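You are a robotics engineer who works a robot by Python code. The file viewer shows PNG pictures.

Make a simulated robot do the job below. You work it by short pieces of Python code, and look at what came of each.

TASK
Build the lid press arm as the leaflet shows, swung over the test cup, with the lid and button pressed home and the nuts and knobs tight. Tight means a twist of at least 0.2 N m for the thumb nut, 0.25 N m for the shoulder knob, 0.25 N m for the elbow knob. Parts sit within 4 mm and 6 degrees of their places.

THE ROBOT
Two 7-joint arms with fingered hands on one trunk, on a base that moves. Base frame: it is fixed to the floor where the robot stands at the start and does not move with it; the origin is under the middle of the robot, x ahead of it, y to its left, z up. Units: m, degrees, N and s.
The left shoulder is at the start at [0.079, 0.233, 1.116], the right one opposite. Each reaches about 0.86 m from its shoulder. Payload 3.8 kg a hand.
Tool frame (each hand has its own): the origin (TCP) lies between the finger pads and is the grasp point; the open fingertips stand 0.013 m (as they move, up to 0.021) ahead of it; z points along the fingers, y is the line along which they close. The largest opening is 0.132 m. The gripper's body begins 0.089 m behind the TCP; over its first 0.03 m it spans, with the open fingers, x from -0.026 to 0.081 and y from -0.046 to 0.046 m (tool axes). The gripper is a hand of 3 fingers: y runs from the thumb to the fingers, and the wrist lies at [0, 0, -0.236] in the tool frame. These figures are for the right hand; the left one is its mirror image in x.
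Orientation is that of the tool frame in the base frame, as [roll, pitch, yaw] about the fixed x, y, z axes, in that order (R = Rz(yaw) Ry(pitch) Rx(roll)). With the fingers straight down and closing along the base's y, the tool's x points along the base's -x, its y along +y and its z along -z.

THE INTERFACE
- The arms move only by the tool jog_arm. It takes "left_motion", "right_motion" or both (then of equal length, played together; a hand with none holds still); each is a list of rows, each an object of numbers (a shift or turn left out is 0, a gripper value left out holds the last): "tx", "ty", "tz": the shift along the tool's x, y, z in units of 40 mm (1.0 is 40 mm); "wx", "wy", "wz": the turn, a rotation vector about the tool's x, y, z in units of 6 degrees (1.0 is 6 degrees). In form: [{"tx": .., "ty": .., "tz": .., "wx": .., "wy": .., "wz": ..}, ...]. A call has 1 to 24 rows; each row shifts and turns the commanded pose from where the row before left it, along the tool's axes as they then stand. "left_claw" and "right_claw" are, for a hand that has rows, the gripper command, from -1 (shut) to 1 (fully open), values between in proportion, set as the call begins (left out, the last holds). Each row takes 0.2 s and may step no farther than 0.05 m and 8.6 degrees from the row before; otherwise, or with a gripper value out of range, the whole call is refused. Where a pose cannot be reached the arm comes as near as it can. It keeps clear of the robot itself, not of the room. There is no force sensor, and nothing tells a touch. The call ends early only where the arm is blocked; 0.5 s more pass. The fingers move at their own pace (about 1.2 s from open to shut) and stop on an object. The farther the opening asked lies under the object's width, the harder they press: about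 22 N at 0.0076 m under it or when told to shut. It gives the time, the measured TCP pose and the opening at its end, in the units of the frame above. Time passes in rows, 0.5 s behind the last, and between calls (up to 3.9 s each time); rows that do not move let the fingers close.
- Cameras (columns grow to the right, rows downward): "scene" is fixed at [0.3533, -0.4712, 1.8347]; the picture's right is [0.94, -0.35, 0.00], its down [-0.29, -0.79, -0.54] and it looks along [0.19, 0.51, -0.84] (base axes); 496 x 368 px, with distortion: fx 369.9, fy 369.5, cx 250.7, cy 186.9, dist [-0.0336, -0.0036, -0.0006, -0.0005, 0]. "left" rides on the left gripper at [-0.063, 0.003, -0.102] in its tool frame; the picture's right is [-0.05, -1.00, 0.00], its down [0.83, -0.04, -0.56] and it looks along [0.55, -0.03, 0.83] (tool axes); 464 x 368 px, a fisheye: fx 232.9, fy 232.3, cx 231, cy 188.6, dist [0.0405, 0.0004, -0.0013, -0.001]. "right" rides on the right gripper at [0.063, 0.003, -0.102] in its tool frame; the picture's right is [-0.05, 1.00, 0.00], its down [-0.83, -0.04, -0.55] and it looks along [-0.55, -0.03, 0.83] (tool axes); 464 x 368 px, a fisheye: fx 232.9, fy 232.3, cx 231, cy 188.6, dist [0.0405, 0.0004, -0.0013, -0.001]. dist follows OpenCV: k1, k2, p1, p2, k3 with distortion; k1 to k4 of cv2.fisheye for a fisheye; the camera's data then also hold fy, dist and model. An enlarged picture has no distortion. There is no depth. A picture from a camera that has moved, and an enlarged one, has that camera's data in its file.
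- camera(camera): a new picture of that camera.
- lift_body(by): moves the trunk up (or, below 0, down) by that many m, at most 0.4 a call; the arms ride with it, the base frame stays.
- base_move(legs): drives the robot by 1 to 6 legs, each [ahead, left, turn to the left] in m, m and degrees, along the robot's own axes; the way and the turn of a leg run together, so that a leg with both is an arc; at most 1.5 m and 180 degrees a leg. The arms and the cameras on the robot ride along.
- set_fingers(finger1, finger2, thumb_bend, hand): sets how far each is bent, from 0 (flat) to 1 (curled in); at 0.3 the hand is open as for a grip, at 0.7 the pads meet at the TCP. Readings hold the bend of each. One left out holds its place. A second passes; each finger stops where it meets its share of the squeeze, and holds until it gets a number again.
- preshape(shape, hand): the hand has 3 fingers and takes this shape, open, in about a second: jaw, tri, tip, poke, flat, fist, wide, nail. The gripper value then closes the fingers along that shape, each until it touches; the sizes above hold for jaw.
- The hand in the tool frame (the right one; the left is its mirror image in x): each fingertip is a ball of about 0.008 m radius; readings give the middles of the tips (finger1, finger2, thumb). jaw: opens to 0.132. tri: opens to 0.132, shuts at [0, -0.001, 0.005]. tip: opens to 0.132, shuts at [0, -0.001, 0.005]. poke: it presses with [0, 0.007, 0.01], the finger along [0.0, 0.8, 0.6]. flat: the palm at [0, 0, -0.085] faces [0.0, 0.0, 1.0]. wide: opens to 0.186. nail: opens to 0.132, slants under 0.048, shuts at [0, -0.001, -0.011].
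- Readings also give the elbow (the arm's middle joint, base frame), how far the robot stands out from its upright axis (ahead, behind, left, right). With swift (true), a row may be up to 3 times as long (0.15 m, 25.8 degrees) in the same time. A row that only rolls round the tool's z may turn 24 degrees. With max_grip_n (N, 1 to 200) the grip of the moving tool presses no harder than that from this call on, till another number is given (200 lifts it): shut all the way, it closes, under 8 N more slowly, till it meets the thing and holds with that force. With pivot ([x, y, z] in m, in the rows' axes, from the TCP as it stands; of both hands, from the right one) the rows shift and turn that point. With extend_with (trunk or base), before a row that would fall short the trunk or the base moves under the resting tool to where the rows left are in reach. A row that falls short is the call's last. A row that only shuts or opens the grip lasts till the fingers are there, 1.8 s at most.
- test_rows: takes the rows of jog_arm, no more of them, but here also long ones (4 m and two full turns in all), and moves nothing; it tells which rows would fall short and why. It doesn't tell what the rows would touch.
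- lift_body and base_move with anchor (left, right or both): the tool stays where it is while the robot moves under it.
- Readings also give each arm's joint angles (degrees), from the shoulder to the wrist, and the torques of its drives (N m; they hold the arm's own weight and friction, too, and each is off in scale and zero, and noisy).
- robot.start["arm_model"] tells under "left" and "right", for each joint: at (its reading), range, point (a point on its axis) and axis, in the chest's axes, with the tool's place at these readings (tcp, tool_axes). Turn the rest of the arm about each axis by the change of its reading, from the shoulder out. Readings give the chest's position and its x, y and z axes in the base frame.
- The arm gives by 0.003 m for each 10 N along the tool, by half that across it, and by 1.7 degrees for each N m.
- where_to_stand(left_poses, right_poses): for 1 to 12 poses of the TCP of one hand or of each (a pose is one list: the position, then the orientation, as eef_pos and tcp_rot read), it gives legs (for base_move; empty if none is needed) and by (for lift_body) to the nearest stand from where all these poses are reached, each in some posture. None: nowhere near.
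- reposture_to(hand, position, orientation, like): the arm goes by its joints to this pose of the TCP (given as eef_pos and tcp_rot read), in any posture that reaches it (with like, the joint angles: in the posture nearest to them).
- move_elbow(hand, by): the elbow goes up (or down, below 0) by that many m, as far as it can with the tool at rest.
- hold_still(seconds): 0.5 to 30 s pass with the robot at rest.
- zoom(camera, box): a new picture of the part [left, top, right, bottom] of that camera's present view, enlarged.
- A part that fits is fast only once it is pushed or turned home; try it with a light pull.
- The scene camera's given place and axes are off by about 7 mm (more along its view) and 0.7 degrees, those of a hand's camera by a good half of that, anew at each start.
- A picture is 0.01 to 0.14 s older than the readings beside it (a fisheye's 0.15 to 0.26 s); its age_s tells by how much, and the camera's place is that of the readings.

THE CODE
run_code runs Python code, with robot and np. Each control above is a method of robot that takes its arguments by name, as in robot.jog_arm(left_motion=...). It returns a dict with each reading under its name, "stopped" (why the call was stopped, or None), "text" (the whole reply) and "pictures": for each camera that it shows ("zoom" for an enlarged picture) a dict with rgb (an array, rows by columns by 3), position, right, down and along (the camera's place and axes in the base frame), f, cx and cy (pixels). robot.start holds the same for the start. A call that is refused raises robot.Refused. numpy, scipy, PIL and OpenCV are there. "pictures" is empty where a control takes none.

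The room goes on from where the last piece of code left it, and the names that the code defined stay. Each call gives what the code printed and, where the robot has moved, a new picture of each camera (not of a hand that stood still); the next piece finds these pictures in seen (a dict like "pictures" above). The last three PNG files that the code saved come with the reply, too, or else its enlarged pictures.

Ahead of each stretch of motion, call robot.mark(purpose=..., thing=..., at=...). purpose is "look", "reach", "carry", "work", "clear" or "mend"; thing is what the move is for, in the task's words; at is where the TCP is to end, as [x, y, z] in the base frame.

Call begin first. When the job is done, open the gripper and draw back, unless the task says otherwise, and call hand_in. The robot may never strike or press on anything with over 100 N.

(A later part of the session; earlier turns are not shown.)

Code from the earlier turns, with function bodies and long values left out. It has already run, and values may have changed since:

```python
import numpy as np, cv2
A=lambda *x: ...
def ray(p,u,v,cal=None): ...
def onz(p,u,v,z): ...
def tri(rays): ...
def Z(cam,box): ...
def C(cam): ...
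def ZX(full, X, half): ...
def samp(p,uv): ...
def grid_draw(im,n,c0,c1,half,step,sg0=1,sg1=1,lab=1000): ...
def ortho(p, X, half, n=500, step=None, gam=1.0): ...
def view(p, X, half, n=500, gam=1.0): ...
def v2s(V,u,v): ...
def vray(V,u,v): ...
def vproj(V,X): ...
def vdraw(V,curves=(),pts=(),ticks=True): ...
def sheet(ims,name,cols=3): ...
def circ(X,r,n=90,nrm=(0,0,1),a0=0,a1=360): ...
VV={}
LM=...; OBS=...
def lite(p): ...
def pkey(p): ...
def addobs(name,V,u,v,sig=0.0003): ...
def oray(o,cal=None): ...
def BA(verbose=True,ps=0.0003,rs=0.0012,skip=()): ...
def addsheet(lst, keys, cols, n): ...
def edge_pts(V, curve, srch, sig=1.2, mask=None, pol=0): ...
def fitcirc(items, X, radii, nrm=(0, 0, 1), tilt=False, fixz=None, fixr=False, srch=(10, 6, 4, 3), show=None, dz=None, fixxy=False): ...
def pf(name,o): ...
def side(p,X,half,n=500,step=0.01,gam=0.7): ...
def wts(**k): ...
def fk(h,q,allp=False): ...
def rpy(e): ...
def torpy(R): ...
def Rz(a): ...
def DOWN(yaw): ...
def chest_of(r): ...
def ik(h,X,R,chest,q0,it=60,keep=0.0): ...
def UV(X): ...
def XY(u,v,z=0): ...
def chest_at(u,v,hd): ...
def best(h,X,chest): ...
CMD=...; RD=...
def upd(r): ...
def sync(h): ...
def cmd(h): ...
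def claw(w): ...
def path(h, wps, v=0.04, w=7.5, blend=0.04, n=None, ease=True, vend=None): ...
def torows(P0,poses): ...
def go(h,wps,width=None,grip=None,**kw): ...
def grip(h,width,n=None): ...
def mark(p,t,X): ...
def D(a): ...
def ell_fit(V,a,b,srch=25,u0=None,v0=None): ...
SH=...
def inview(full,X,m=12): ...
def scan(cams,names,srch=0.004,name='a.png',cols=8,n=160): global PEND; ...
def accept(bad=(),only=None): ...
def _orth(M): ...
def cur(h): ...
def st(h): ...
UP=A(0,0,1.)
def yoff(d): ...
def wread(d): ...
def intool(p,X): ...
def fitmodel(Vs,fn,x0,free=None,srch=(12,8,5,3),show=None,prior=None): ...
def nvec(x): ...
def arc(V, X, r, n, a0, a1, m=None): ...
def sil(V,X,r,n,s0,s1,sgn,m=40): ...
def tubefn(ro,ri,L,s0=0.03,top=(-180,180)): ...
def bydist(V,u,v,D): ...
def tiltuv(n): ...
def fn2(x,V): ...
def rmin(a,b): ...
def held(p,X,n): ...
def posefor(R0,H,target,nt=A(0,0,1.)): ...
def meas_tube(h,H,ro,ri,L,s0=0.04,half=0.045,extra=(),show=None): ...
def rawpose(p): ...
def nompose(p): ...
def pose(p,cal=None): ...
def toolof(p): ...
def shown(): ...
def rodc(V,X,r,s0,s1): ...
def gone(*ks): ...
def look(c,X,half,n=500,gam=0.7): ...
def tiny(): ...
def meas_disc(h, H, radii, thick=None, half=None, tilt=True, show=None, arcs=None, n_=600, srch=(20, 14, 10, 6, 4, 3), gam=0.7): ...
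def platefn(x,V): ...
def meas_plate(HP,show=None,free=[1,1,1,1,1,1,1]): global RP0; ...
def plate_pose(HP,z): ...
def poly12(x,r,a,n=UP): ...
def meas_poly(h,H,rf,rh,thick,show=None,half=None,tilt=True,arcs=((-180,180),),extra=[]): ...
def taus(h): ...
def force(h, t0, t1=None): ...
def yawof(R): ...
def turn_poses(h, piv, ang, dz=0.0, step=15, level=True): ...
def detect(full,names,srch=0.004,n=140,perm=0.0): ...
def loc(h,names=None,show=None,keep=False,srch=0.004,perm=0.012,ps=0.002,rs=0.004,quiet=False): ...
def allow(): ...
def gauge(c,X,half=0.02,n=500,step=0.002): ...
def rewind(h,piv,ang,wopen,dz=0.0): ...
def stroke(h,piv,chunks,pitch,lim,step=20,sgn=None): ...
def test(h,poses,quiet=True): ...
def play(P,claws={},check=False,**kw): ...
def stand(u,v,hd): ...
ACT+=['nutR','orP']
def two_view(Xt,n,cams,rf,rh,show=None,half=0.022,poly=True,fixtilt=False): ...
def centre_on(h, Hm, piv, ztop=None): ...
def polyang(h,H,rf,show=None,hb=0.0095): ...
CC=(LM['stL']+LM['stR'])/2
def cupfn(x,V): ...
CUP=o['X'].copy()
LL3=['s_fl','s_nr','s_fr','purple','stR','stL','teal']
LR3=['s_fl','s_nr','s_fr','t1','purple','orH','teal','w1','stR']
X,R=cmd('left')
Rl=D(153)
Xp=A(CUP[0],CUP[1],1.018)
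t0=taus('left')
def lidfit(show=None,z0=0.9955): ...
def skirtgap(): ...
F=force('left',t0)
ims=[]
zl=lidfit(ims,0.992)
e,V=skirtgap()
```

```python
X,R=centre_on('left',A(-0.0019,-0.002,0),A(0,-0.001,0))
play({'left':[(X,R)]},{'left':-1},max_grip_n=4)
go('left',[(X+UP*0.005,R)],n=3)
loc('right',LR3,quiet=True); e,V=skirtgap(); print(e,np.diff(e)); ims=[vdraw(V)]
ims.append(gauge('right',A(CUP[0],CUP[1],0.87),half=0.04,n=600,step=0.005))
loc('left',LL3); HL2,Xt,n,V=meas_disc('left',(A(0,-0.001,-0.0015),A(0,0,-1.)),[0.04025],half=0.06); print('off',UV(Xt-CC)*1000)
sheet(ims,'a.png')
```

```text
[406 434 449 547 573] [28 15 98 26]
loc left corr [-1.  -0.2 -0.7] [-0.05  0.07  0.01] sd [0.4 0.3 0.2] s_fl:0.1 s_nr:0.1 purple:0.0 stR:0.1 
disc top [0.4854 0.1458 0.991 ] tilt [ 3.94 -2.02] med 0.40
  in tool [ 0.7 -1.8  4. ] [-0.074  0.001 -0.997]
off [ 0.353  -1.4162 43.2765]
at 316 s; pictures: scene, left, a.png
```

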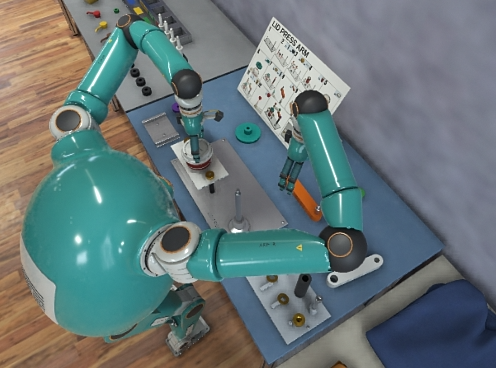

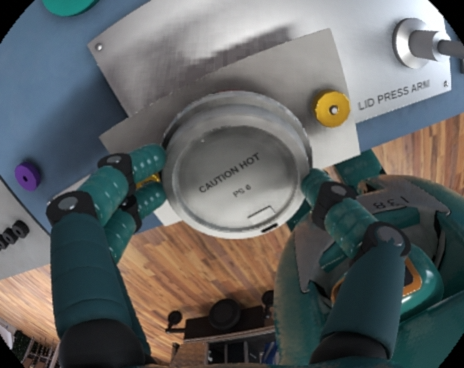

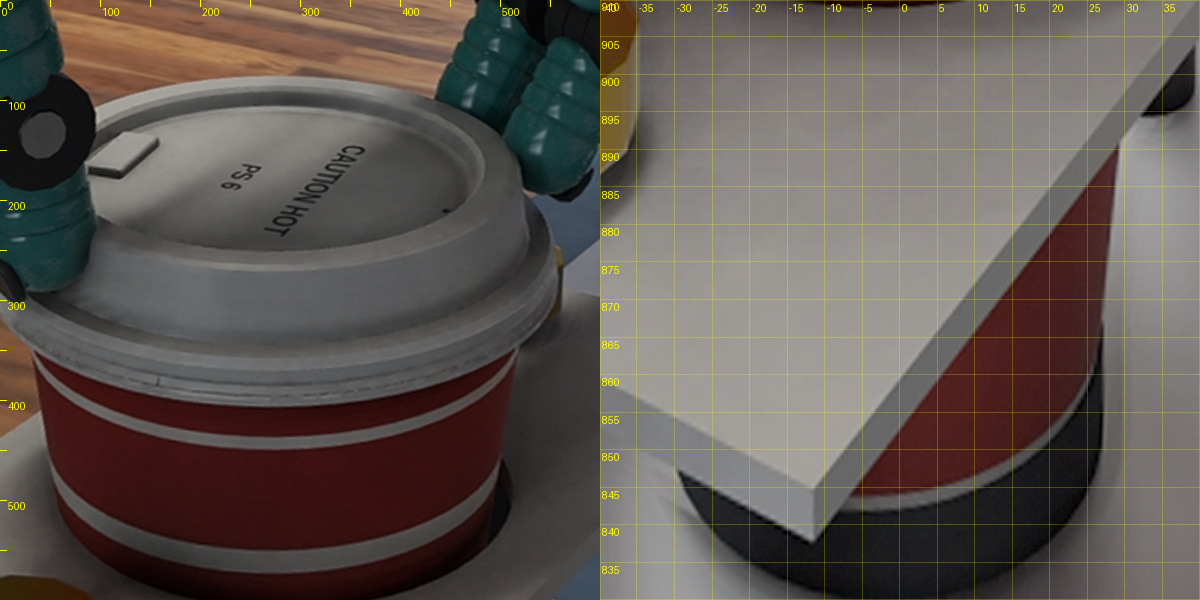

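```python
def lid3(cams,z0,show=None,X0=None):
    X0=A(CC[0],CC[1],z0) if X0 is None else X0
    Vs=[look(c,A(CC[0],CC[1],0.988),0.062,n=600) for c in cams]
    def fn(x,V):
        n=nvec(x); return [arc(V,x[:3],0.04025,n,-180,180),arc(V,x[:3]-n*0.0194,0.0468,n,-65,65)]
    x,m=fitmodel(Vs,fn,[*X0,0,0],srch=(20,14,10,6,4,3),show=show)
    print('lid top off',(UV(x[:3]-CC)*1000).round(1)[:2],'z %.4f'%x[2],'tilt',tiltuv(nvec(x)),'med %.2f'%m); return x[:3],nvec(x)
ims=[]; Xt,n=lid3(('left','right','scene'),0.9945,ims,X0=A(CC[0],CC[1],0.9945)+XY(-0.002,-0.002)); sheet([cv2.resize(i,(500,500)) for i in ims],'a.png')
```

```text
lid top off [-2.7 -2.4] z 0.9941 tilt [0.01 0.22] med 0.45
at 316 s; pictures: a.png
```

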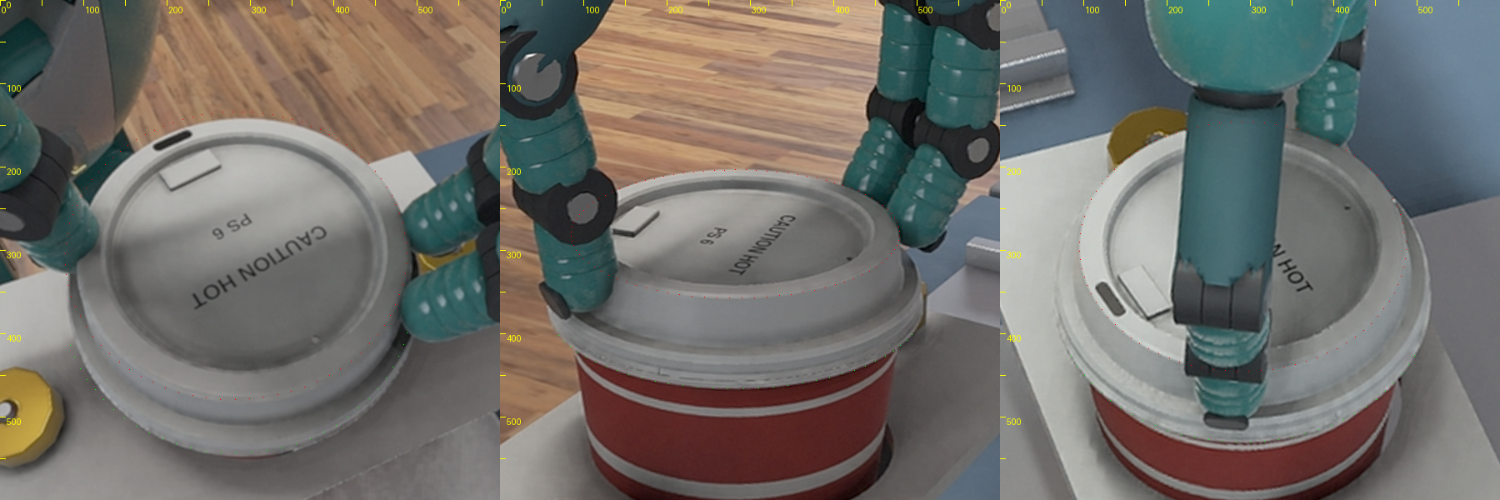

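```python
X,R=cmd('left'); X1=X+XY(0.0025,0.0022)
mark('carry','test cup',X1-UP*0.003)
go('left',[(X1,R),(X1-UP*0.003,R)],n=3,blend=0.0005)
mark('clear','lid',X1+UP*0.05)
grip('left',0.102)
Rt=D(200); Xt=LM['teal']+UP*0.03-Rt[:,1]*yoff(0.028)
P=path('left',[(X1+UP*0.05,R),(XY(0.66,0.22,1.03),D(195)),(Xt+UP*0.06,Rt),(Xt,Rt)],blend=0.04,v=0.035)
mark('reach','press disc',Xt)
play({'left':P[:4]},check=True); play({'left':P[4:]},{'left':claw(0.042)},check=True)
loc('left',keep=True); loc('right',LR3); st('left')
ims=[]; LT,n=lid3(('right','scene'),0.9925,ims); e,V=skirtgap(); print(np.diff(e))
print(intool(C('left'),LM['teal']))
sheet([cv2.resize(i,(500,500)) for i in ims],'a.png')
```

```text
loc left corr [-0.7 -0.   1.5] [-0.05  0.03  0.05] sd [0.2 0.2 0.3] s_nl:0.0 s_fl:0.0 s_fr:0.1 orH:0.1 teal:0.1 
loc right corr [ 2.1  0.  -1.4] [-0.02 -0.02  0.03] sd [0.3 0.2 0.2] s_fl:0.1 s_nr:0.1 s_fr:0.1 t1:0.1 purple:0.0 orH:0.1 teal:0.0 w1:0.1 stR:0.1 
left t 322.2 uvz [0.7114 0.2291 0.9001] rpy [-180.    -0.1 -159.9] | meas-cmd mm [-1.7  0.8 -0.5] deg [-0.07  0.11  0.08] | w 0.0437
   q [112.8, 48.1, -79.8, 81.8, -82.7, 86.9, -23.7] tau [14.93, 5.02, 7.29, -0.71, -0.04, -0.09, -0.07] elbow [0.483 0.424 1.144] tips [[-11.8, 28.3, 5.3], [12.1, 28.6, 4.8], [0.2, -29.6, 3.7]]
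lid top off [-0.7  0.6] z 0.9914 tilt [ 0.17 -0.05] med 0.43
[27 15 99 25]
[-1.3625  0.1102 29.5295]
at 322 s; pictures: scene, left, a.png
```

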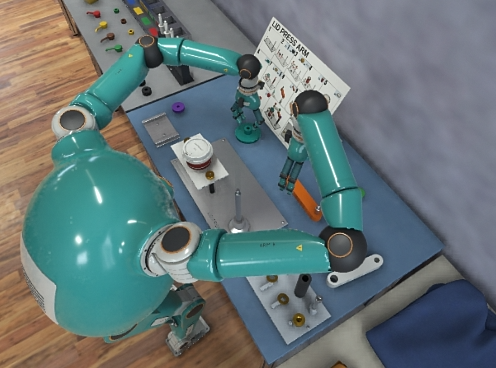

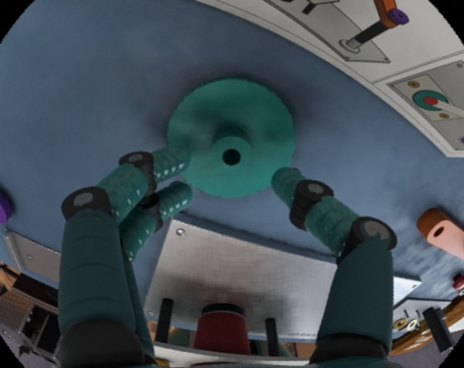

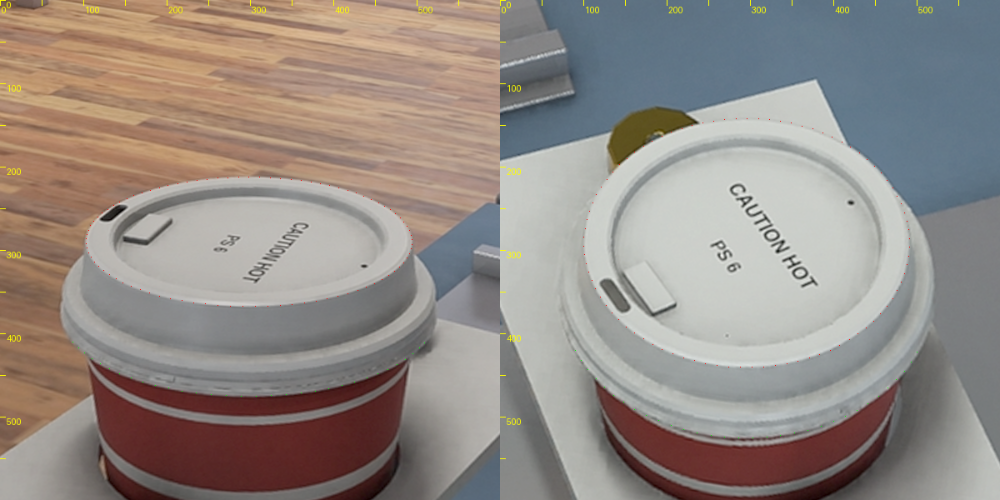

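```python
sync('left'); Xt=LM['teal']-UP*0.0025-Rt[:,1]*0.0018
go('left',[(Xt+UP*0.015,Rt),(Xt,Rt)],v=0.01,blend=0.004,width=0.04)
loc('left',['s_nl','s_fl','s_fr','orH','teal']); print(intool(C('left'),LM['teal']))
grip('left',0,10); st('left'); gone('teal')
X,R=cmd('left'); HT=(A(-0.001,0.002,-0.0025),A(0,0,-1.))
Xg,Rg=posefor(D(190),HT,A(LT[0],LT[1],0.992+0.031+0.012))
mark('carry','press disc',Xg)
P=path('left',[(X+UP*0.04,R),(X+UP*0.17+XY(-0.04,-0.01),R),(Xg+UP*0.02,Rg),(Xg,Rg)],blend=0.04,v=0.035)
play({'left':P},check=True)
loc('left'); loc('right',LR3[:5]+['w1','stR'],quiet=True); st('left')
def tealfit(cams,X0,n0=UP,show=None,tilt=True):
    Vs=[look(c,X0-UP*0.015,0.06,n=600) for c in cams]
    def fn(x,V):
        n=nvec(x); return [arc(V,x[:3],0.014,n,-180,180),arc(V,x[:3],0.0057,n,-180,180),arc(V,x[:3]-n*0.021,0.046,n,-180,180)]
    x,m=fitmodel(Vs,fn,[*X0,n0[0]/n0[2],n0[1]/n0[2]],free=[1,1,1,tilt,tilt],srch=(20,14,10,6,4,3),show=show)
    print('teal hub off',(UV(x[:3]-CC)*1000).round(1)[:2],'z %.4f'%x[2],'tilt',tiltuv(nvec(x)),'med %.2f'%m); return x[:3],nvec(x)
T,R=cur('left'); ims=[]; Xh,n=tealfit(('left','right','scene'),T+R@HT[0],show=ims); HT=held(C('left'),Xh,n); print(HT)
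sheet([cv2.resize(i,(500,500)) for i in ims],'a.png')
```

```text
loc left corr [-0.  -0.8  0. ] [0.   0.03 0.07] sd [0.4 0.2 0.4] s_fl:0.1 s_fr:0.1 orH:0.1 teal:0.1 
[ 2.1536  1.1186 -3.2398]
left t 325.2 uvz [0.715  0.2303 0.8676] rpy [-179.9   -0.  -160. ] | meas-cmd mm [ 1.8  2.4 -0.5] deg [-0.1   0.02  0.05] | w 0.0225
   q [110.6, 46.9, -82.0, 80.9, -84.2, 83.3, -24.1] tau [15.43, 5.51, 6.88, -0.6, 0.02, -0.09, 0.0] elbow [0.491 0.419 1.134] tips [[-12.4, 15.1, 5.3], [12.2, 20.5, 4.6], [0.0, -21.5, 4.0]]
loc left corr [-0.6 -1.2  2.8] [-0.02 -0.08 -0.01] sd [0.3 0.2 0.1] s_nr:0.1 s_fr:0.1 t1:0.1 purple:0.0 w1:0.1 stR:0.0 stL:0.0 
left t 328.4 uvz [0.4839 0.1474 1.0311] rpy [-180.    -0.2 -170.3] | meas-cmd mm [ 0.1  1.7 -1.4] deg [-0.07  0.16 -0.26] | w 0.0204
   q [129.5, 57.7, -69.0, 125.7, -61.9, 91.3, 6.6] tau [10.81, 2.99, 6.39, -2.06, 0.01, -0.02, -0.07] elbow [0.444 0.441 1.246] tips [[-11.8, 13.9, 4.8], [12.0, 17.1, 4.6], [0.2, -20.3, 3.8]]
teal hub off [-3.9  0.3] z 1.0345 tilt [-0.46  0.47] med 0.88
(array([ 0.0027,  0.0005, -0.0034]), array([ 0.0095,  0.0087, -0.9999]))
at 328 s; pictures: scene, left, a.png
```

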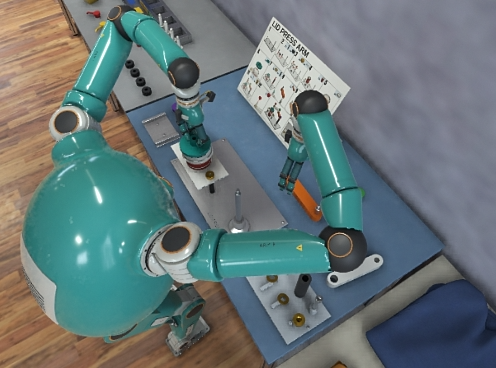

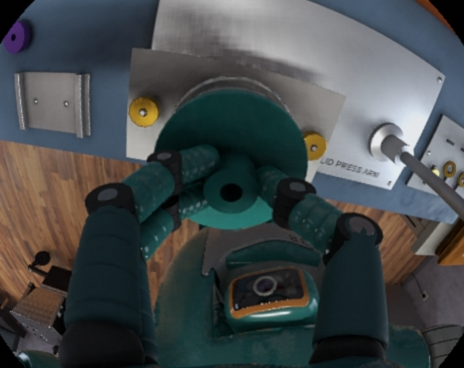

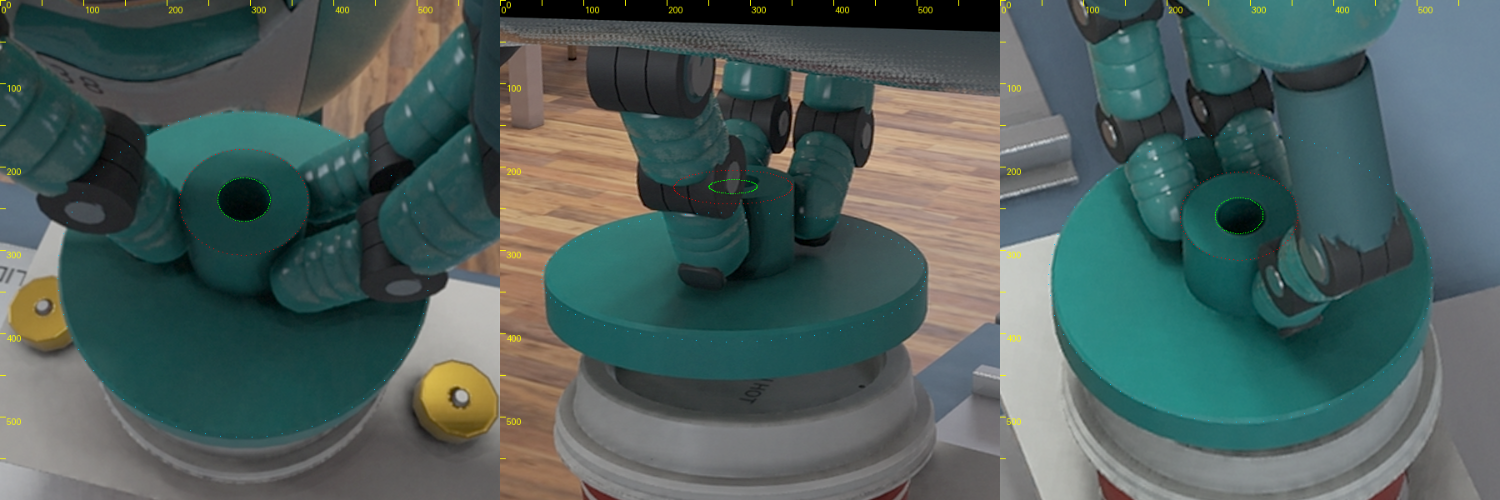

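```python
LR3=['s_fl','s_nr','s_fr','t1','purple','orH','w1','stR','green']
loc('right',LR3)
TE=[0.021,0.046]
def tealfit(cams,X0,n0=UP,show=None,tilt=True,sizes=False):
    Vs=[look(c,X0-UP*0.015,0.06,n=600) for c in cams]
    def fn(x,V):
        n=nvec(x); return [arc(V,x[:3],0.014,n,-180,180),arc(V,x[:3],0.0057,n,-180,180),arc(V,x[:3]-n*x[5],x[6],n,-180,180)]
    x,m=fitmodel(Vs,fn,[*X0,n0[0]/n0[2],n0[1]/n0[2],*TE],free=[1,1,1,tilt,tilt,sizes,sizes],srch=(20,14,10,6,4,3),show=show)
    print('teal hub off',(UV(x[:3]-CC)*1000).round(1)[:2],'z %.4f'%x[2],'tilt',tiltuv(nvec(x)),'med %.2f'%m,x[5:]); return x[:3],nvec(x),x[5:]
TE=[0.0195,0.046]
ims=[]; Xh,n,te=tealfit(('left','right','scene'),Xh+UP*0.001,show=ims,sizes=True); TE=list(te); HT=held(C('left'),Xh,n); print(HT)
sheet([cv2.resize(i,(500,500)) for i in ims],'a.png')
```

```text
loc right corr [ 1.9 -0.1 -1.5] [-0.02 -0.03  0.02] sd [0.5 0.2 0.3] s_fl:0.1 s_nr:0.0 s_fr:0.1 t1:0.1 purple:0.0 orH:0.1 w1:0.1 
teal hub off [-3.3  0.5] z 1.0356 tilt [-0.72 -0.18] med 0.53 [0.0208 0.0459]
(array([ 0.0021,  0.0007, -0.0045]), array([ 0.0159, -0.0016, -0.9999]))
at 328 s; pictures: a.png
```

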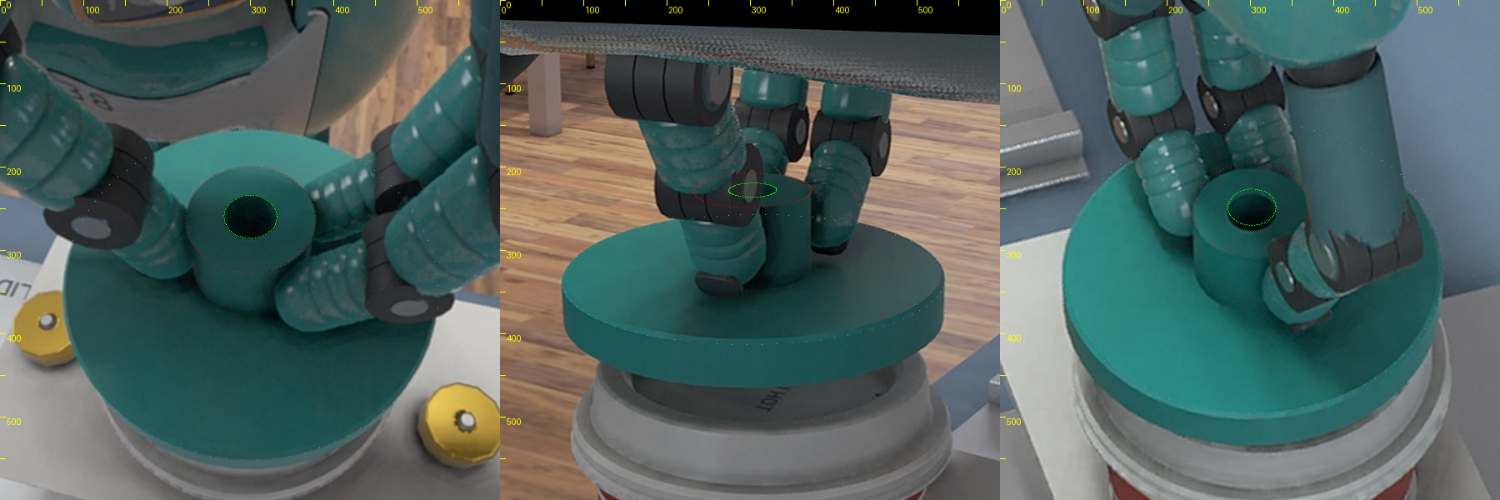

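```python
sync('left'); t0=taus('left')
Xg,Rg=posefor(cmd('left')[1],HT,A(LT[0],LT[1],0.992+0.0312))
mark('carry','press disc',Xg)
go('left',[(Xg+UP*0.007,Rg),(Xg,Rg)],v=0.004,blend=0.002); F=force('left',t0); print(F)
LL3=['s_fl','s_nr','s_fr','t1','purple','w1','stR','stL']
loc('left',LL3); loc('right',LR3,quiet=True)
T,R=cur('left'); ims=[]; Xh,n,te=tealfit(('left','right','scene'),T+R@HT[0]); 
sheet([gauge('right',A(LT[0],LT[1],0.995),half=0.055,n=700,step=0.005)],'a.png')
```

```text
(array([-0.2,  0.4,  1.5]), -0.13)
loc left corr [ 0.4 -0.1 -0.5] [-0.    0.06  0.01] sd [0.3 0.2 0.3] s_nr:0.1 s_fr:0.1 t1:0.1 w1:0.1 stR:0.0 stL:0.0 
teal hub off [0.1 0.4] z 1.0226 tilt [ 0.32 -0.49] med 0.49 [0.0208 0.0459]
at 330 s; pictures: scene, left, a.png
```

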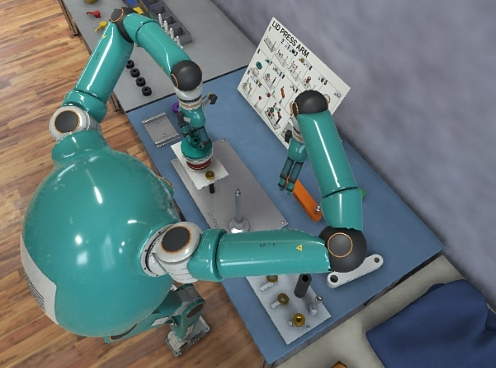

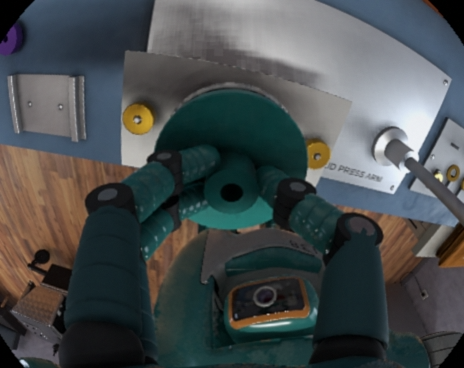

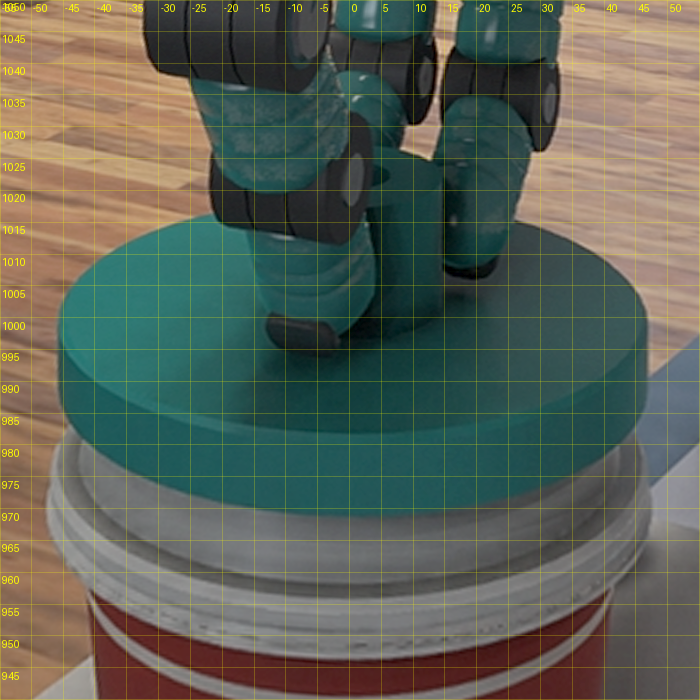

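```python
X,R=cmd('left')
for i in (1,2):
    go('left',[(X-UP*0.002*i+XY(-0.0003,0),R)],n=2,ease=False); F=force('left',t0); print(F)
    loc('left',LL3,quiet=True); loc('right',LR3,quiet=True)
    Xh,n,te=tealfit(('left','right','scene'),Xh-UP*0.001)
    if F[0][2]>4: break
sheet([gauge('right',A(LT[0],LT[1],0.995),half=0.055,n=600,step=0.005)],'a.png')
```

```text
(array([-0.1,  0.5,  1.7]), -0.09)
teal hub off [0.  0.4] z 1.0205 tilt [ 0.19 -0.37] med 0.50 [0.0208 0.0459]
(array([-0.1,  0.3,  1.2]), -0.12)
teal hub off [0.  0.5] z 1.0185 tilt [ 0.22 -0.3 ] med 0.48 [0.0208 0.0459]
at 331 s; pictures: scene, left, a.png
```

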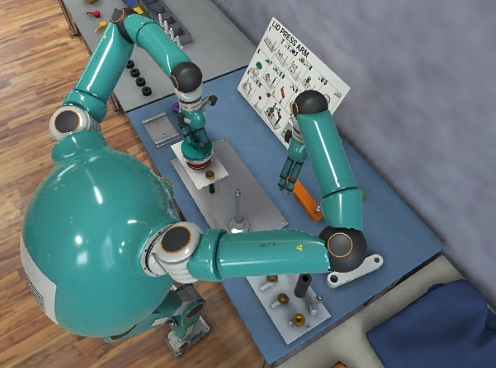

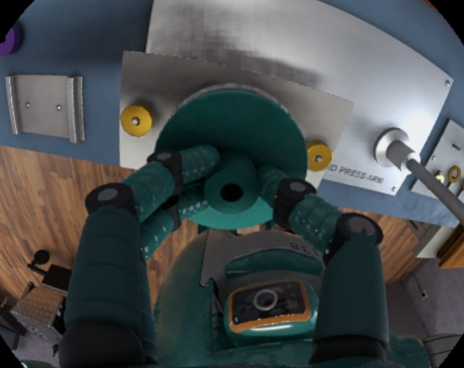

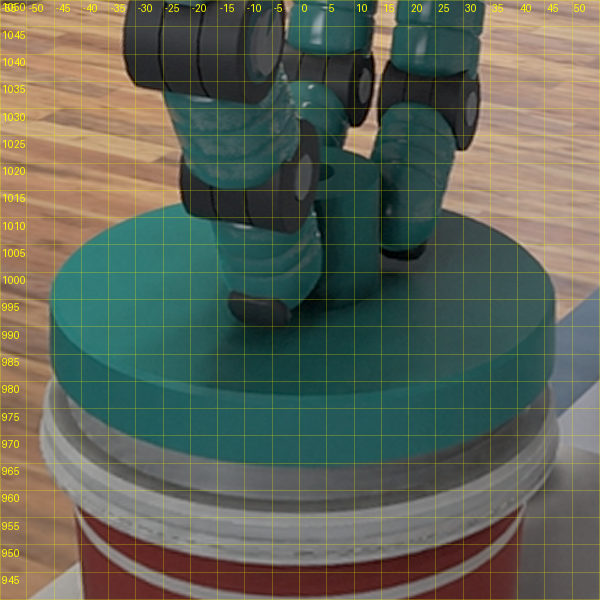

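```python
tiny(); X,R=cmd('left')
for i in (1,2):
    go('left',[(X-UP*0.0022*i,R)],n=2,ease=False); F=force('left',t0); print(F)
    loc('left',LL3,quiet=True); loc('right',LR3,quiet=True)
    z0=Xh[2]; Xh,n,te=tealfit(('left','right','scene'),Xh-UP*0.001)
    if F[0][2]>3.5 or z0-Xh[2]<0.001: break
```

```text
(array([-0.2,  0.3,  3.4]), -0.09)
teal hub off [0.1 0.6] z 1.0180 tilt [ 0.12 -0.15] med 0.74 [0.0208 0.0459]
at 332 s; pictures: scene
```

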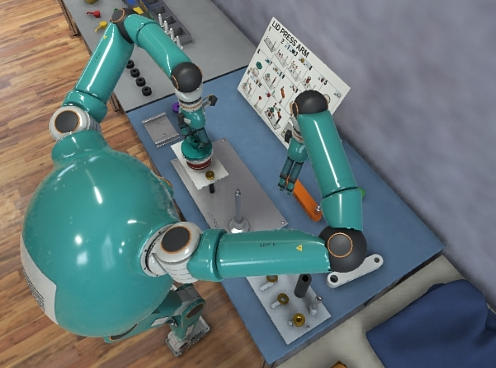

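```python
X,R=cmd('left'); mark('clear','press disc',X+UP*0.06)
play({'left':[(X+UP*0.001,R)]},{'left':claw(0.045)}); grip('left',0.045)
sync('right')
Pl=path('left',[(X+UP*0.07,R),(XY(0.69,0.26,1.10),D(250))],blend=0.04,v=0.035)
Pr=path('right',[(XY(0.69,-0.26,1.05),D(280))],n=8)
play({'left':Pl,'right':Pr},{'right':claw(0.046)},check=True)
mark('reach','sleeve',LM['slv']+UP*0.09)
stand(0.095,0.04,0)
loc('left',keep=True); loc('right',keep=True); st('left'); st('right')
ims=[]; HUB,n,te=tealfit(('left','scene'),Xh,show=ims); sheet([cv2.resize(i,(450,450)) for i in ims],'a.png')
```

```text
stand [0.0917 0.0411 0.    ] -0.21272057023305635
loc left corr [-1.6  1.2  0.2] [-0.08  0.04 -0.06] sd [0.3 0.2 0.3] s_fl:0.0 s_nr:0.1 s_fr:0.1 t1:0.1 green:0.1 orH:0.1 whB:0.0 slv:0.1 w1:0.1 bush:0.1 stR:0.1 stL:0.0 
loc right corr [ 0.  -0.3  0.3] [-0.08  0.03  0.07] sd [0.2 0.1 0.3] s_fr:0.2 t1:0.1 purple:0.1 green:0.0 orH:0.0 whB:0.1 whS:0.1 slv:0.0 bush:0.2 
left t 337.9 uvz [0.648  0.1717 1.0994] rpy [ 180.     0.2 -121.6] | meas-cmd mm [-1.8  1.1  0.3] deg [-0.08  0.04 -0.06] | w 0.0465
   q [133.4, 53.7, -80.1, 73.3, -68.6, 103.7, 19.6] tau [14.32, 3.41, 6.69, -1.35, -0.01, 0.01, -0.11] elbow [0.448 0.376 1.255] tips [[-12.2, 30.2, 4.9], [12.0, 29.8, 4.9], [0.6, -30.9, 3.8]]
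right t 337.9 uvz [ 0.5391 -0.3371  1.0478] rpy [-179.9    0.1  -91.8] | meas-cmd mm [-0.1 -0.5  0.2] deg [-0.08  0.03  0.07] | w 0.0464
   q [112.8, 97.7, -67.3, 103.7, 109.6, -103.3, -143.0] tau [12.62, 1.48, 3.57, -2.26, -0.09, -0.1, -0.05] elbow [ 0.289 -0.481  1.202] tips [[11.9, 30.9, 5.5], [-12.8, 31.4, 5.2], [0.4, -32.1, 4.6]]
teal hub off [0.2 1.3] z 1.0171 tilt [0.05 0.13] med 0.51 [0.0208 0.0459]
at 338 s; pictures: scene, right, left, a.png
```

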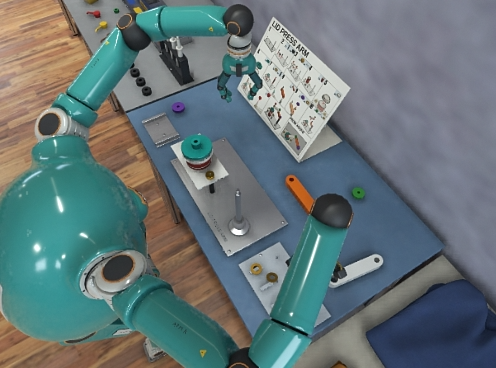

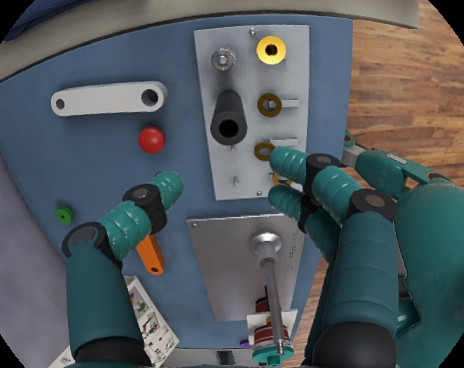

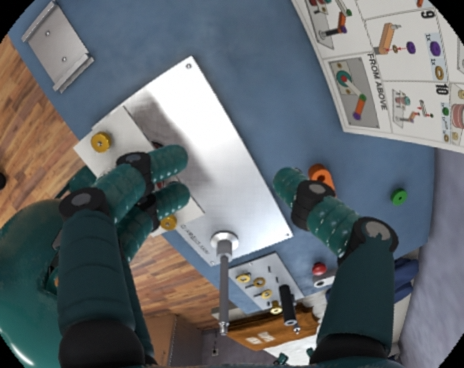

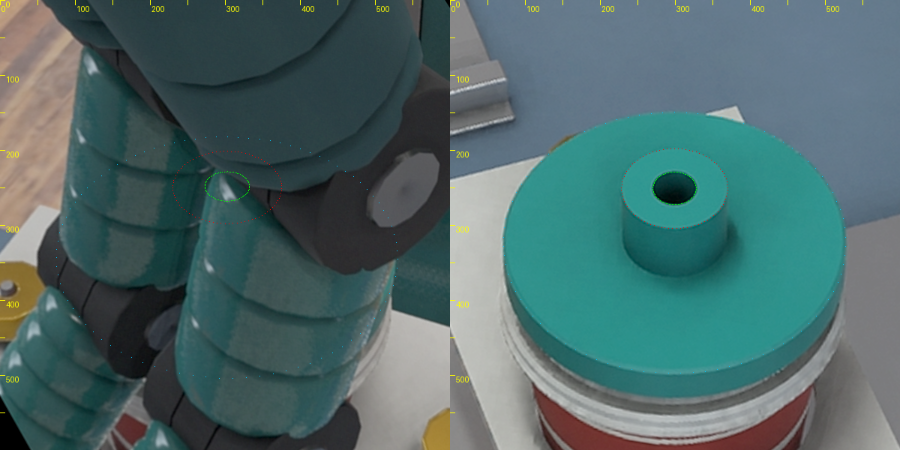

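```python
LM['hub']=HUB; SH['hub']=(0.0057,0)
keys=[('left','post'),('right','post'),('scene','post'),('right','hub'),('scene','hub')]; ims=[]
for c,k in keys:
    V=look(c,LM[k],0.012,n=300); VV[c,k]=V; ims.append(vdraw(V,[circ(LM[k],0.004 if k=='post' else 0.0057)]))
sheet(ims,'a.png',5)
```

```text
at 338 s; pictures: a.png
```

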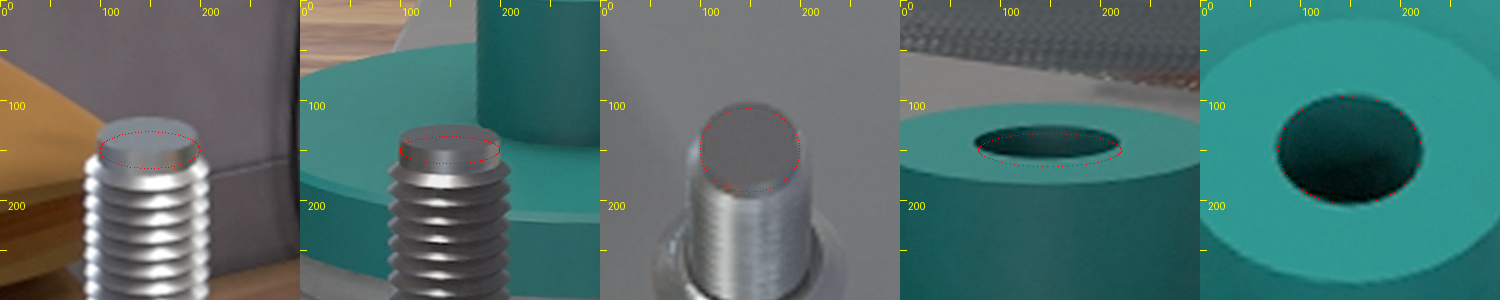

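```python
OBS[:]=[o for o in OBS if o['name']!='post']
for key,uv in zip(keys,((148,135),(150,138),(149,144),(147,142),(150,150))): addobs(key[1],VV[key],*uv,0.0002)
BA(1,ps=0.0013,rs=0.0015)
for k in ('s_nl','s_fr','stL','stR','post','hub','slv','w1'): print(k,UV(LM[k]))
ACT+=['hub']
sync('right'); R=D(268); X=LM['slv']-UP*0.008-R[:,1]*0.0017
mark('reach','sleeve',X)
go('right',[(X+UP*0.04,R),(X+UP*0.02,R)],v=0.02,width=0.044)
loc('right'); sync('right'); print(intool(C('right'),LM['slv']))
go('right',[(X,R)],v=0.008)
loc('right',['s_fr','t1','whB','whS','slv','bush','w1','orH']); print(intool(C('right'),LM['slv'])); tiny()
```

```text
scene mm [ -5.2086  -1.8664 -11.3361] deg [ 0.3257  0.4878 -0.4351] sd [0.9 1.5 2.1] [0.04 0.04 0.05]
left mm [-1.4265 -1.2834 -0.2378] deg [0.2377 0.3157 0.5774] sd [0.4 1.3 1.9] [0.03 0.04 0.05]
right mm [ 2.8924 -2.4702 -0.8131] deg [0.4484 0.0555 0.4111] sd [0.4 1.3 1.9] [0.03 0.04 0.05]
rms mm 0.09022031739566969 nuis rms [0.8272 0.745  1.2273 0.0579 0.0589 0.0768]
s_nl [0.4327 0.2405 0.8523]
s_fr [ 0.6165 -0.1366  0.8522]
stL [0.4856 0.2232 0.9477]
stR [0.4847 0.0711 0.9477]
post [ 0.4938 -0.083   1.0594]
hub [0.4851 0.1477 1.0179]
slv [ 0.5372 -0.3383  0.9576]
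w1 [ 0.4679 -0.2228  0.8593]
loc right corr [1.1 0.5 2.4] [-0.08  0.15  0.09] sd [0.2 0.1 0.2] s_nl:0.1 s_fl:0.1 t1:0.1 green:0.1 orH:0.0 whB:0.1 whS:0.1 slv:0.1 w1:0.0 bush:0.2 
[-0.6643  1.5248 13.5158]
loc right corr [ 0.2  0.9 -0.8] [0.02 0.07 0.01] sd [0.2 0.2 0.2] t1:0.1 whB:0.1 whS:0.1 slv:0.1 bush:0.2 w1:0.0 orH:0.1 
[  0.4013   1.662  -10.0353]
at 341 s; pictures: scene, right
```

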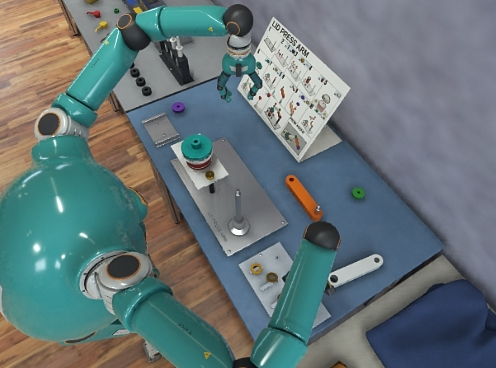

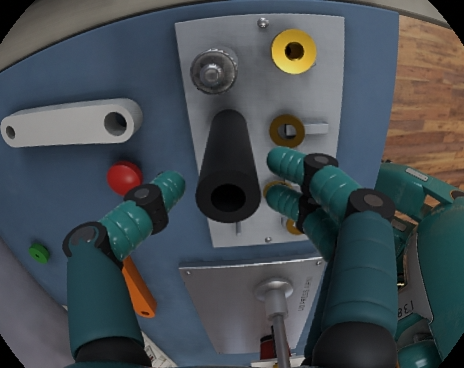

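```python
gone('slv'); grip('right',0,10); st('right')
X,R=cmd('right'); LSL=0.110
HS=(A(0.0004,0.0017,0.100),A(0,0,-1.))
Xg,Rg=posefor(D(268),HS,LM['post']+UP*0.014)
mark('carry','sleeve',Xg)
P=path('right',[(X+UP*0.036,R)],v=0.012,ease=False); c0=CMD['right']; CMD['right']=P[-1]
P+=path('right',[(A(X[0],X[1],1.13),R),(Xg+XY(0.01,-0.08,0.025),Rg),(Xg+UP*0.022,Rg),(Xg,Rg)],blend=0.04,v=0.035); CMD['right']=c0
play({'right':P},check=True)
loc('right',keep=True); loc('left'); st('right')
ims=[]; HS,B,n,V=meas_tube('right',HS,0.016,0.0085,LSL,s0=0.045,half=0.06,show=ims); print(HS,'off',UV(B-LM['post'])*1000)
for c in ('left','scene'): ims.append(vdraw(look(c,LM['post']+UP*0.01,0.035,n=600),[circ(B,0.016,nrm=n),circ(LM['post'],0.004)]))
sheet([cv2.resize(i,(500,500)) for i in ims],'a.png')
```

```text
right t 342.3 uvz [ 0.5389 -0.3388  0.9487] rpy [-179.9    0.   -92.3] | meas-cmd mm [-0.  -0.4 -0.9] deg [ 0.04 -0.11 -0.28] | w 0.0257
   q [101.0, 99.3, -71.0, 110.8, 104.1, -88.1, -141.9] tau [12.1, 3.14, 3.92, -2.05, -0.05, 0.04, -0.03] elbow [ 0.28  -0.49   1.187] tips [[13.0, 19.9, 5.1], [-12.0, 19.6, 5.4], [-0.1, -20.7, 3.8]]
loc right corr [ 1.3  0.5 -0.3] [0.08 0.16 0.01] sd [0.3 0.3 0.3] s_fl:0.1 s_nr:0.1 s_fr:0.1 t1:0.1 purple:0.1 green:0.1 orH:0.0 hub:0.1 
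loc left corr [-1.3 -0.4 -2. ] [ 0.09 -0.03 -0.02] sd [0.3 0.2 0.2] s_fl:0.0 s_nr:0.1 s_fr:0.1 t1:0.1 green:0.1 orH:0.1 whB:0.0 w1:0.0 bush:0.1 stR:0.0 post:0.1 stL:0.0 
right t 346.6 uvz [ 0.4967 -0.0819  1.1705] rpy [-179.9    0.   -92.3] | meas-cmd mm [ 1.2  0.8 -3. ] deg [ 0.04 -0.09 -0.34] | w 0.0246
   q [146.7, 65.3, -77.7, 99.2, 128.1, -105.9, -105.8] tau [15.8, -0.22, 2.81, -4.23, -0.11, 0.09, -0.05] elbow [ 0.387 -0.342  1.307] tips [[13.0, 19.9, 5.1], [-12.0, 19.6, 5.4], [-0.1, -20.7, 3.8]]
tube bottom [ 0.4958 -0.0819  1.0699] tilt [-0.69  0.11] med 0.25
(array([0.0002, 0.001 , 0.1006]), array([-0.0022,  0.0105, -0.9999])) off [ 2.0636  1.0981 10.4473]
at 347 s; pictures: scene, right, a.png
```

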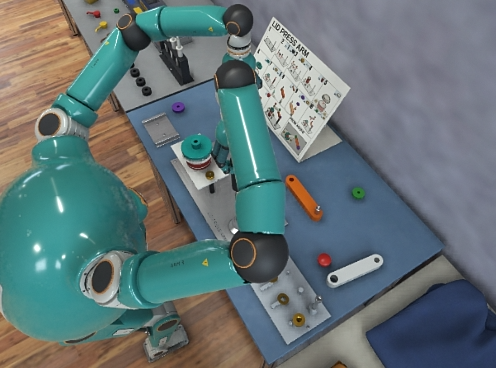

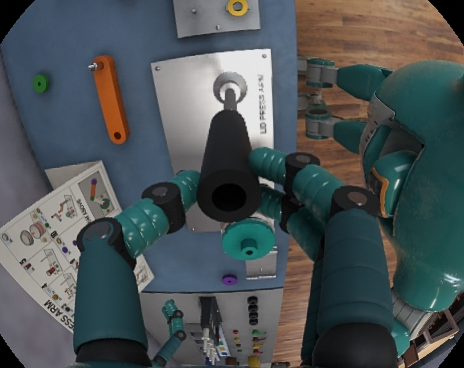

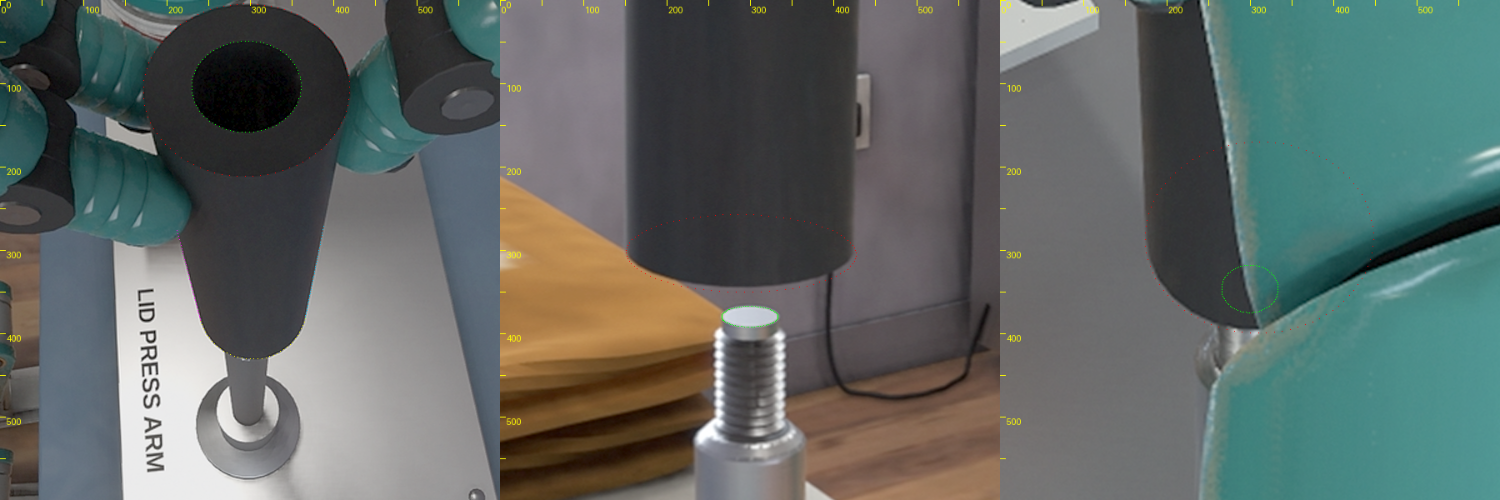

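```python
sync('right'); t0=taus('right')
Xg,Rg=posefor(cmd('right')[1],HS,A(*LM['post'][:2],1.022))
mark('carry','sleeve',Xg-UP*0.12)
go('right',[(Xg+UP*0.04,Rg),(Xg,Rg)],v=0.007,blend=0.003); F=force('right',t0); print(F)
LR4=['s_fl','s_nr','s_fr','t1','purple','orH','hub','green','w1']
loc('right',LR4,quiet=True); H2,B,n,V=meas_tube('right',HS,0.016,0.0085,LSL,s0=0.045,half=0.06); print(H2)
if np.linalg.norm(H2[0]-HS[0])<0.002 and F[0][2]<5:
    sync('right'); Xg,Rg=posefor(cmd('right')[1],H2,A(*LM['post'][:2],0.9025))
    go('right',[(Xg,Rg)],v=0.016); print(force('right',t0)); st('right')
loc('left',quiet=True)
sheet([gauge('left',A(*LM['post'][:2],0.905),half=0.04,step=0.005),gauge('left',A(*LM['post'][:2],1.025),half=0.04,step=0.005)],'a.png')
```

```text
(array([ 0.7,  0.3, -1.6]), 0.07)
tube bottom [ 0.494  -0.083   1.0232] tilt [0.6  0.12] med 0.25
(array([0.    , 0.0019, 0.1006]), array([-0.0012,  0.0013, -1.    ]))
(array([ 1.8,  0.5, -2. ]), 0.02)
right t 351.2 uvz [ 0.4949 -0.0832  1.0023] rpy [179.6   0.3 -92.3] | meas-cmd mm [-0.9 -0.  -0.8] deg [ 0.23  0.33 -0.01] | w 0.0235
   q [131.0, 68.4, -83.2, 119.7, 114.4, -86.5, -99.4] tau [17.1, 1.57, 3.41, -2.44, 0.09, -0.02, -0.01] elbow [ 0.41  -0.368  1.243] tips [[12.8, 19.4, 6.0], [-12.0, 19.6, 5.4], [-0.1, -20.7, 3.8]]
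at 351 s; pictures: scene, right, a.png
```

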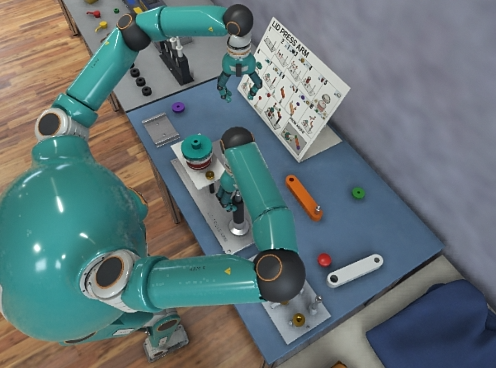

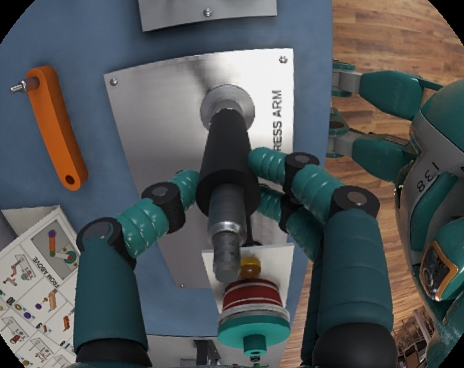

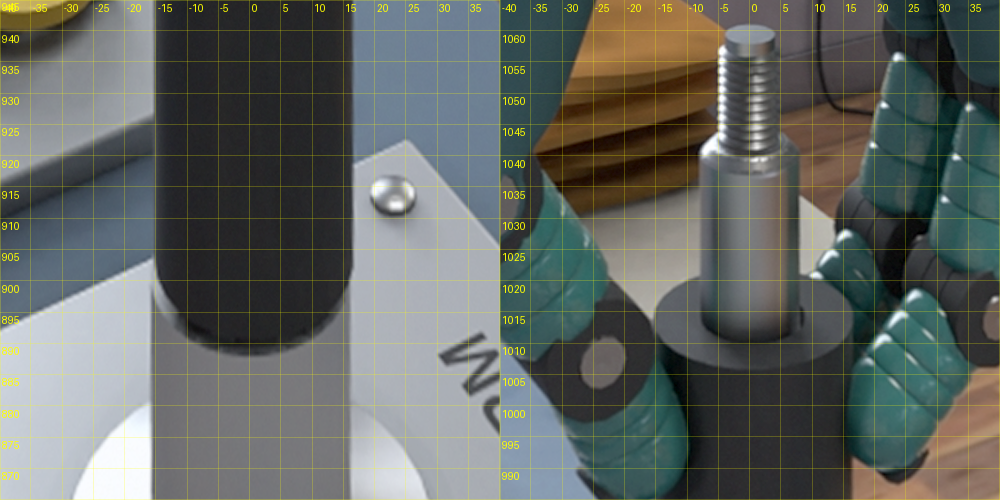

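```python
X,R=cmd('right')
go('right',[(X-UP*0.004,R)],n=2,ease=False); print(force('right',t0))
mark('clear','sleeve',X+UP*0.085)
grip('right',0.046)
X,R=cmd('right')
go('right',[(X+UP*0.09,R)],v=0.025)
Rw=D(180); Xw=LM['w1']+UP*0.03
mark('reach','washer',Xw)
upd(robot.preshape(shape='nail',hand='right')); print(RD['right_fingertips'],RD['right_width'])
X,R=cmd('right')
P=path('right',[(XY(0.47,-0.21,1.07),D(215)),(Xw+UP*0.08,Rw),(Xw,Rw)],blend=0.05,v=0.03,w=8)
play({'right':P},{'right':claw(0.042)},check=True)
loc('right',keep=True); loc('left',quiet=True); st('right'); print(intool(C('right'),LM['w1']))
X,R=cur('right'); tips=[X+R@t for t in A(RD['right_fingertips'])]
ims=[]
for c in ('left','scene','right'):
    V=look(c,X,0.05,n=500); o,_=pose(V['src']); ims.append(vdraw(V,[circ(t,0.008,nrm=o-t) for t in tips]))
sheet(ims,'a.png')
```

```text
(array([2.9, 1.5, 3.9]), 0.01)
[[0.0122, 0.0731, 0.0063], [-0.0121, 0.0707, 0.0056], [0.0006, -0.0744, 0.0048]] 0.1316
loc right corr [-0.3 -0.7 -0.8] [0.01 0.11 0.04] sd [0.1 0.2 0.2] s_nr:0.1 t1:0.3 green:0.1 whB:0.1 whS:0.1 w1:0.5 bush:0.1 
right t 359.3 uvz [ 0.4667 -0.223   0.8888] rpy [-180.    -0.2 -179.8] | meas-cmd mm [-1.2 -0.1 -0.4] deg [-0.01  0.2   0.21] | w 0.0409
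   q [122.2, 92.5, -100.0, 134.1, 98.1, -73.5, -26.1] tau [12.06, 0.67, 2.77, -0.93, -0.09, 0.13, 0.01] elbow [ 0.316 -0.469  1.208] tips [[11.7, 28.6, -10.3], [-12.0, 29.4, -10.7], [0.1, -30.3, -12.8]]
[-1.3126  0.1248 29.5695]
at 359 s; pictures: scene, right, a.png
```

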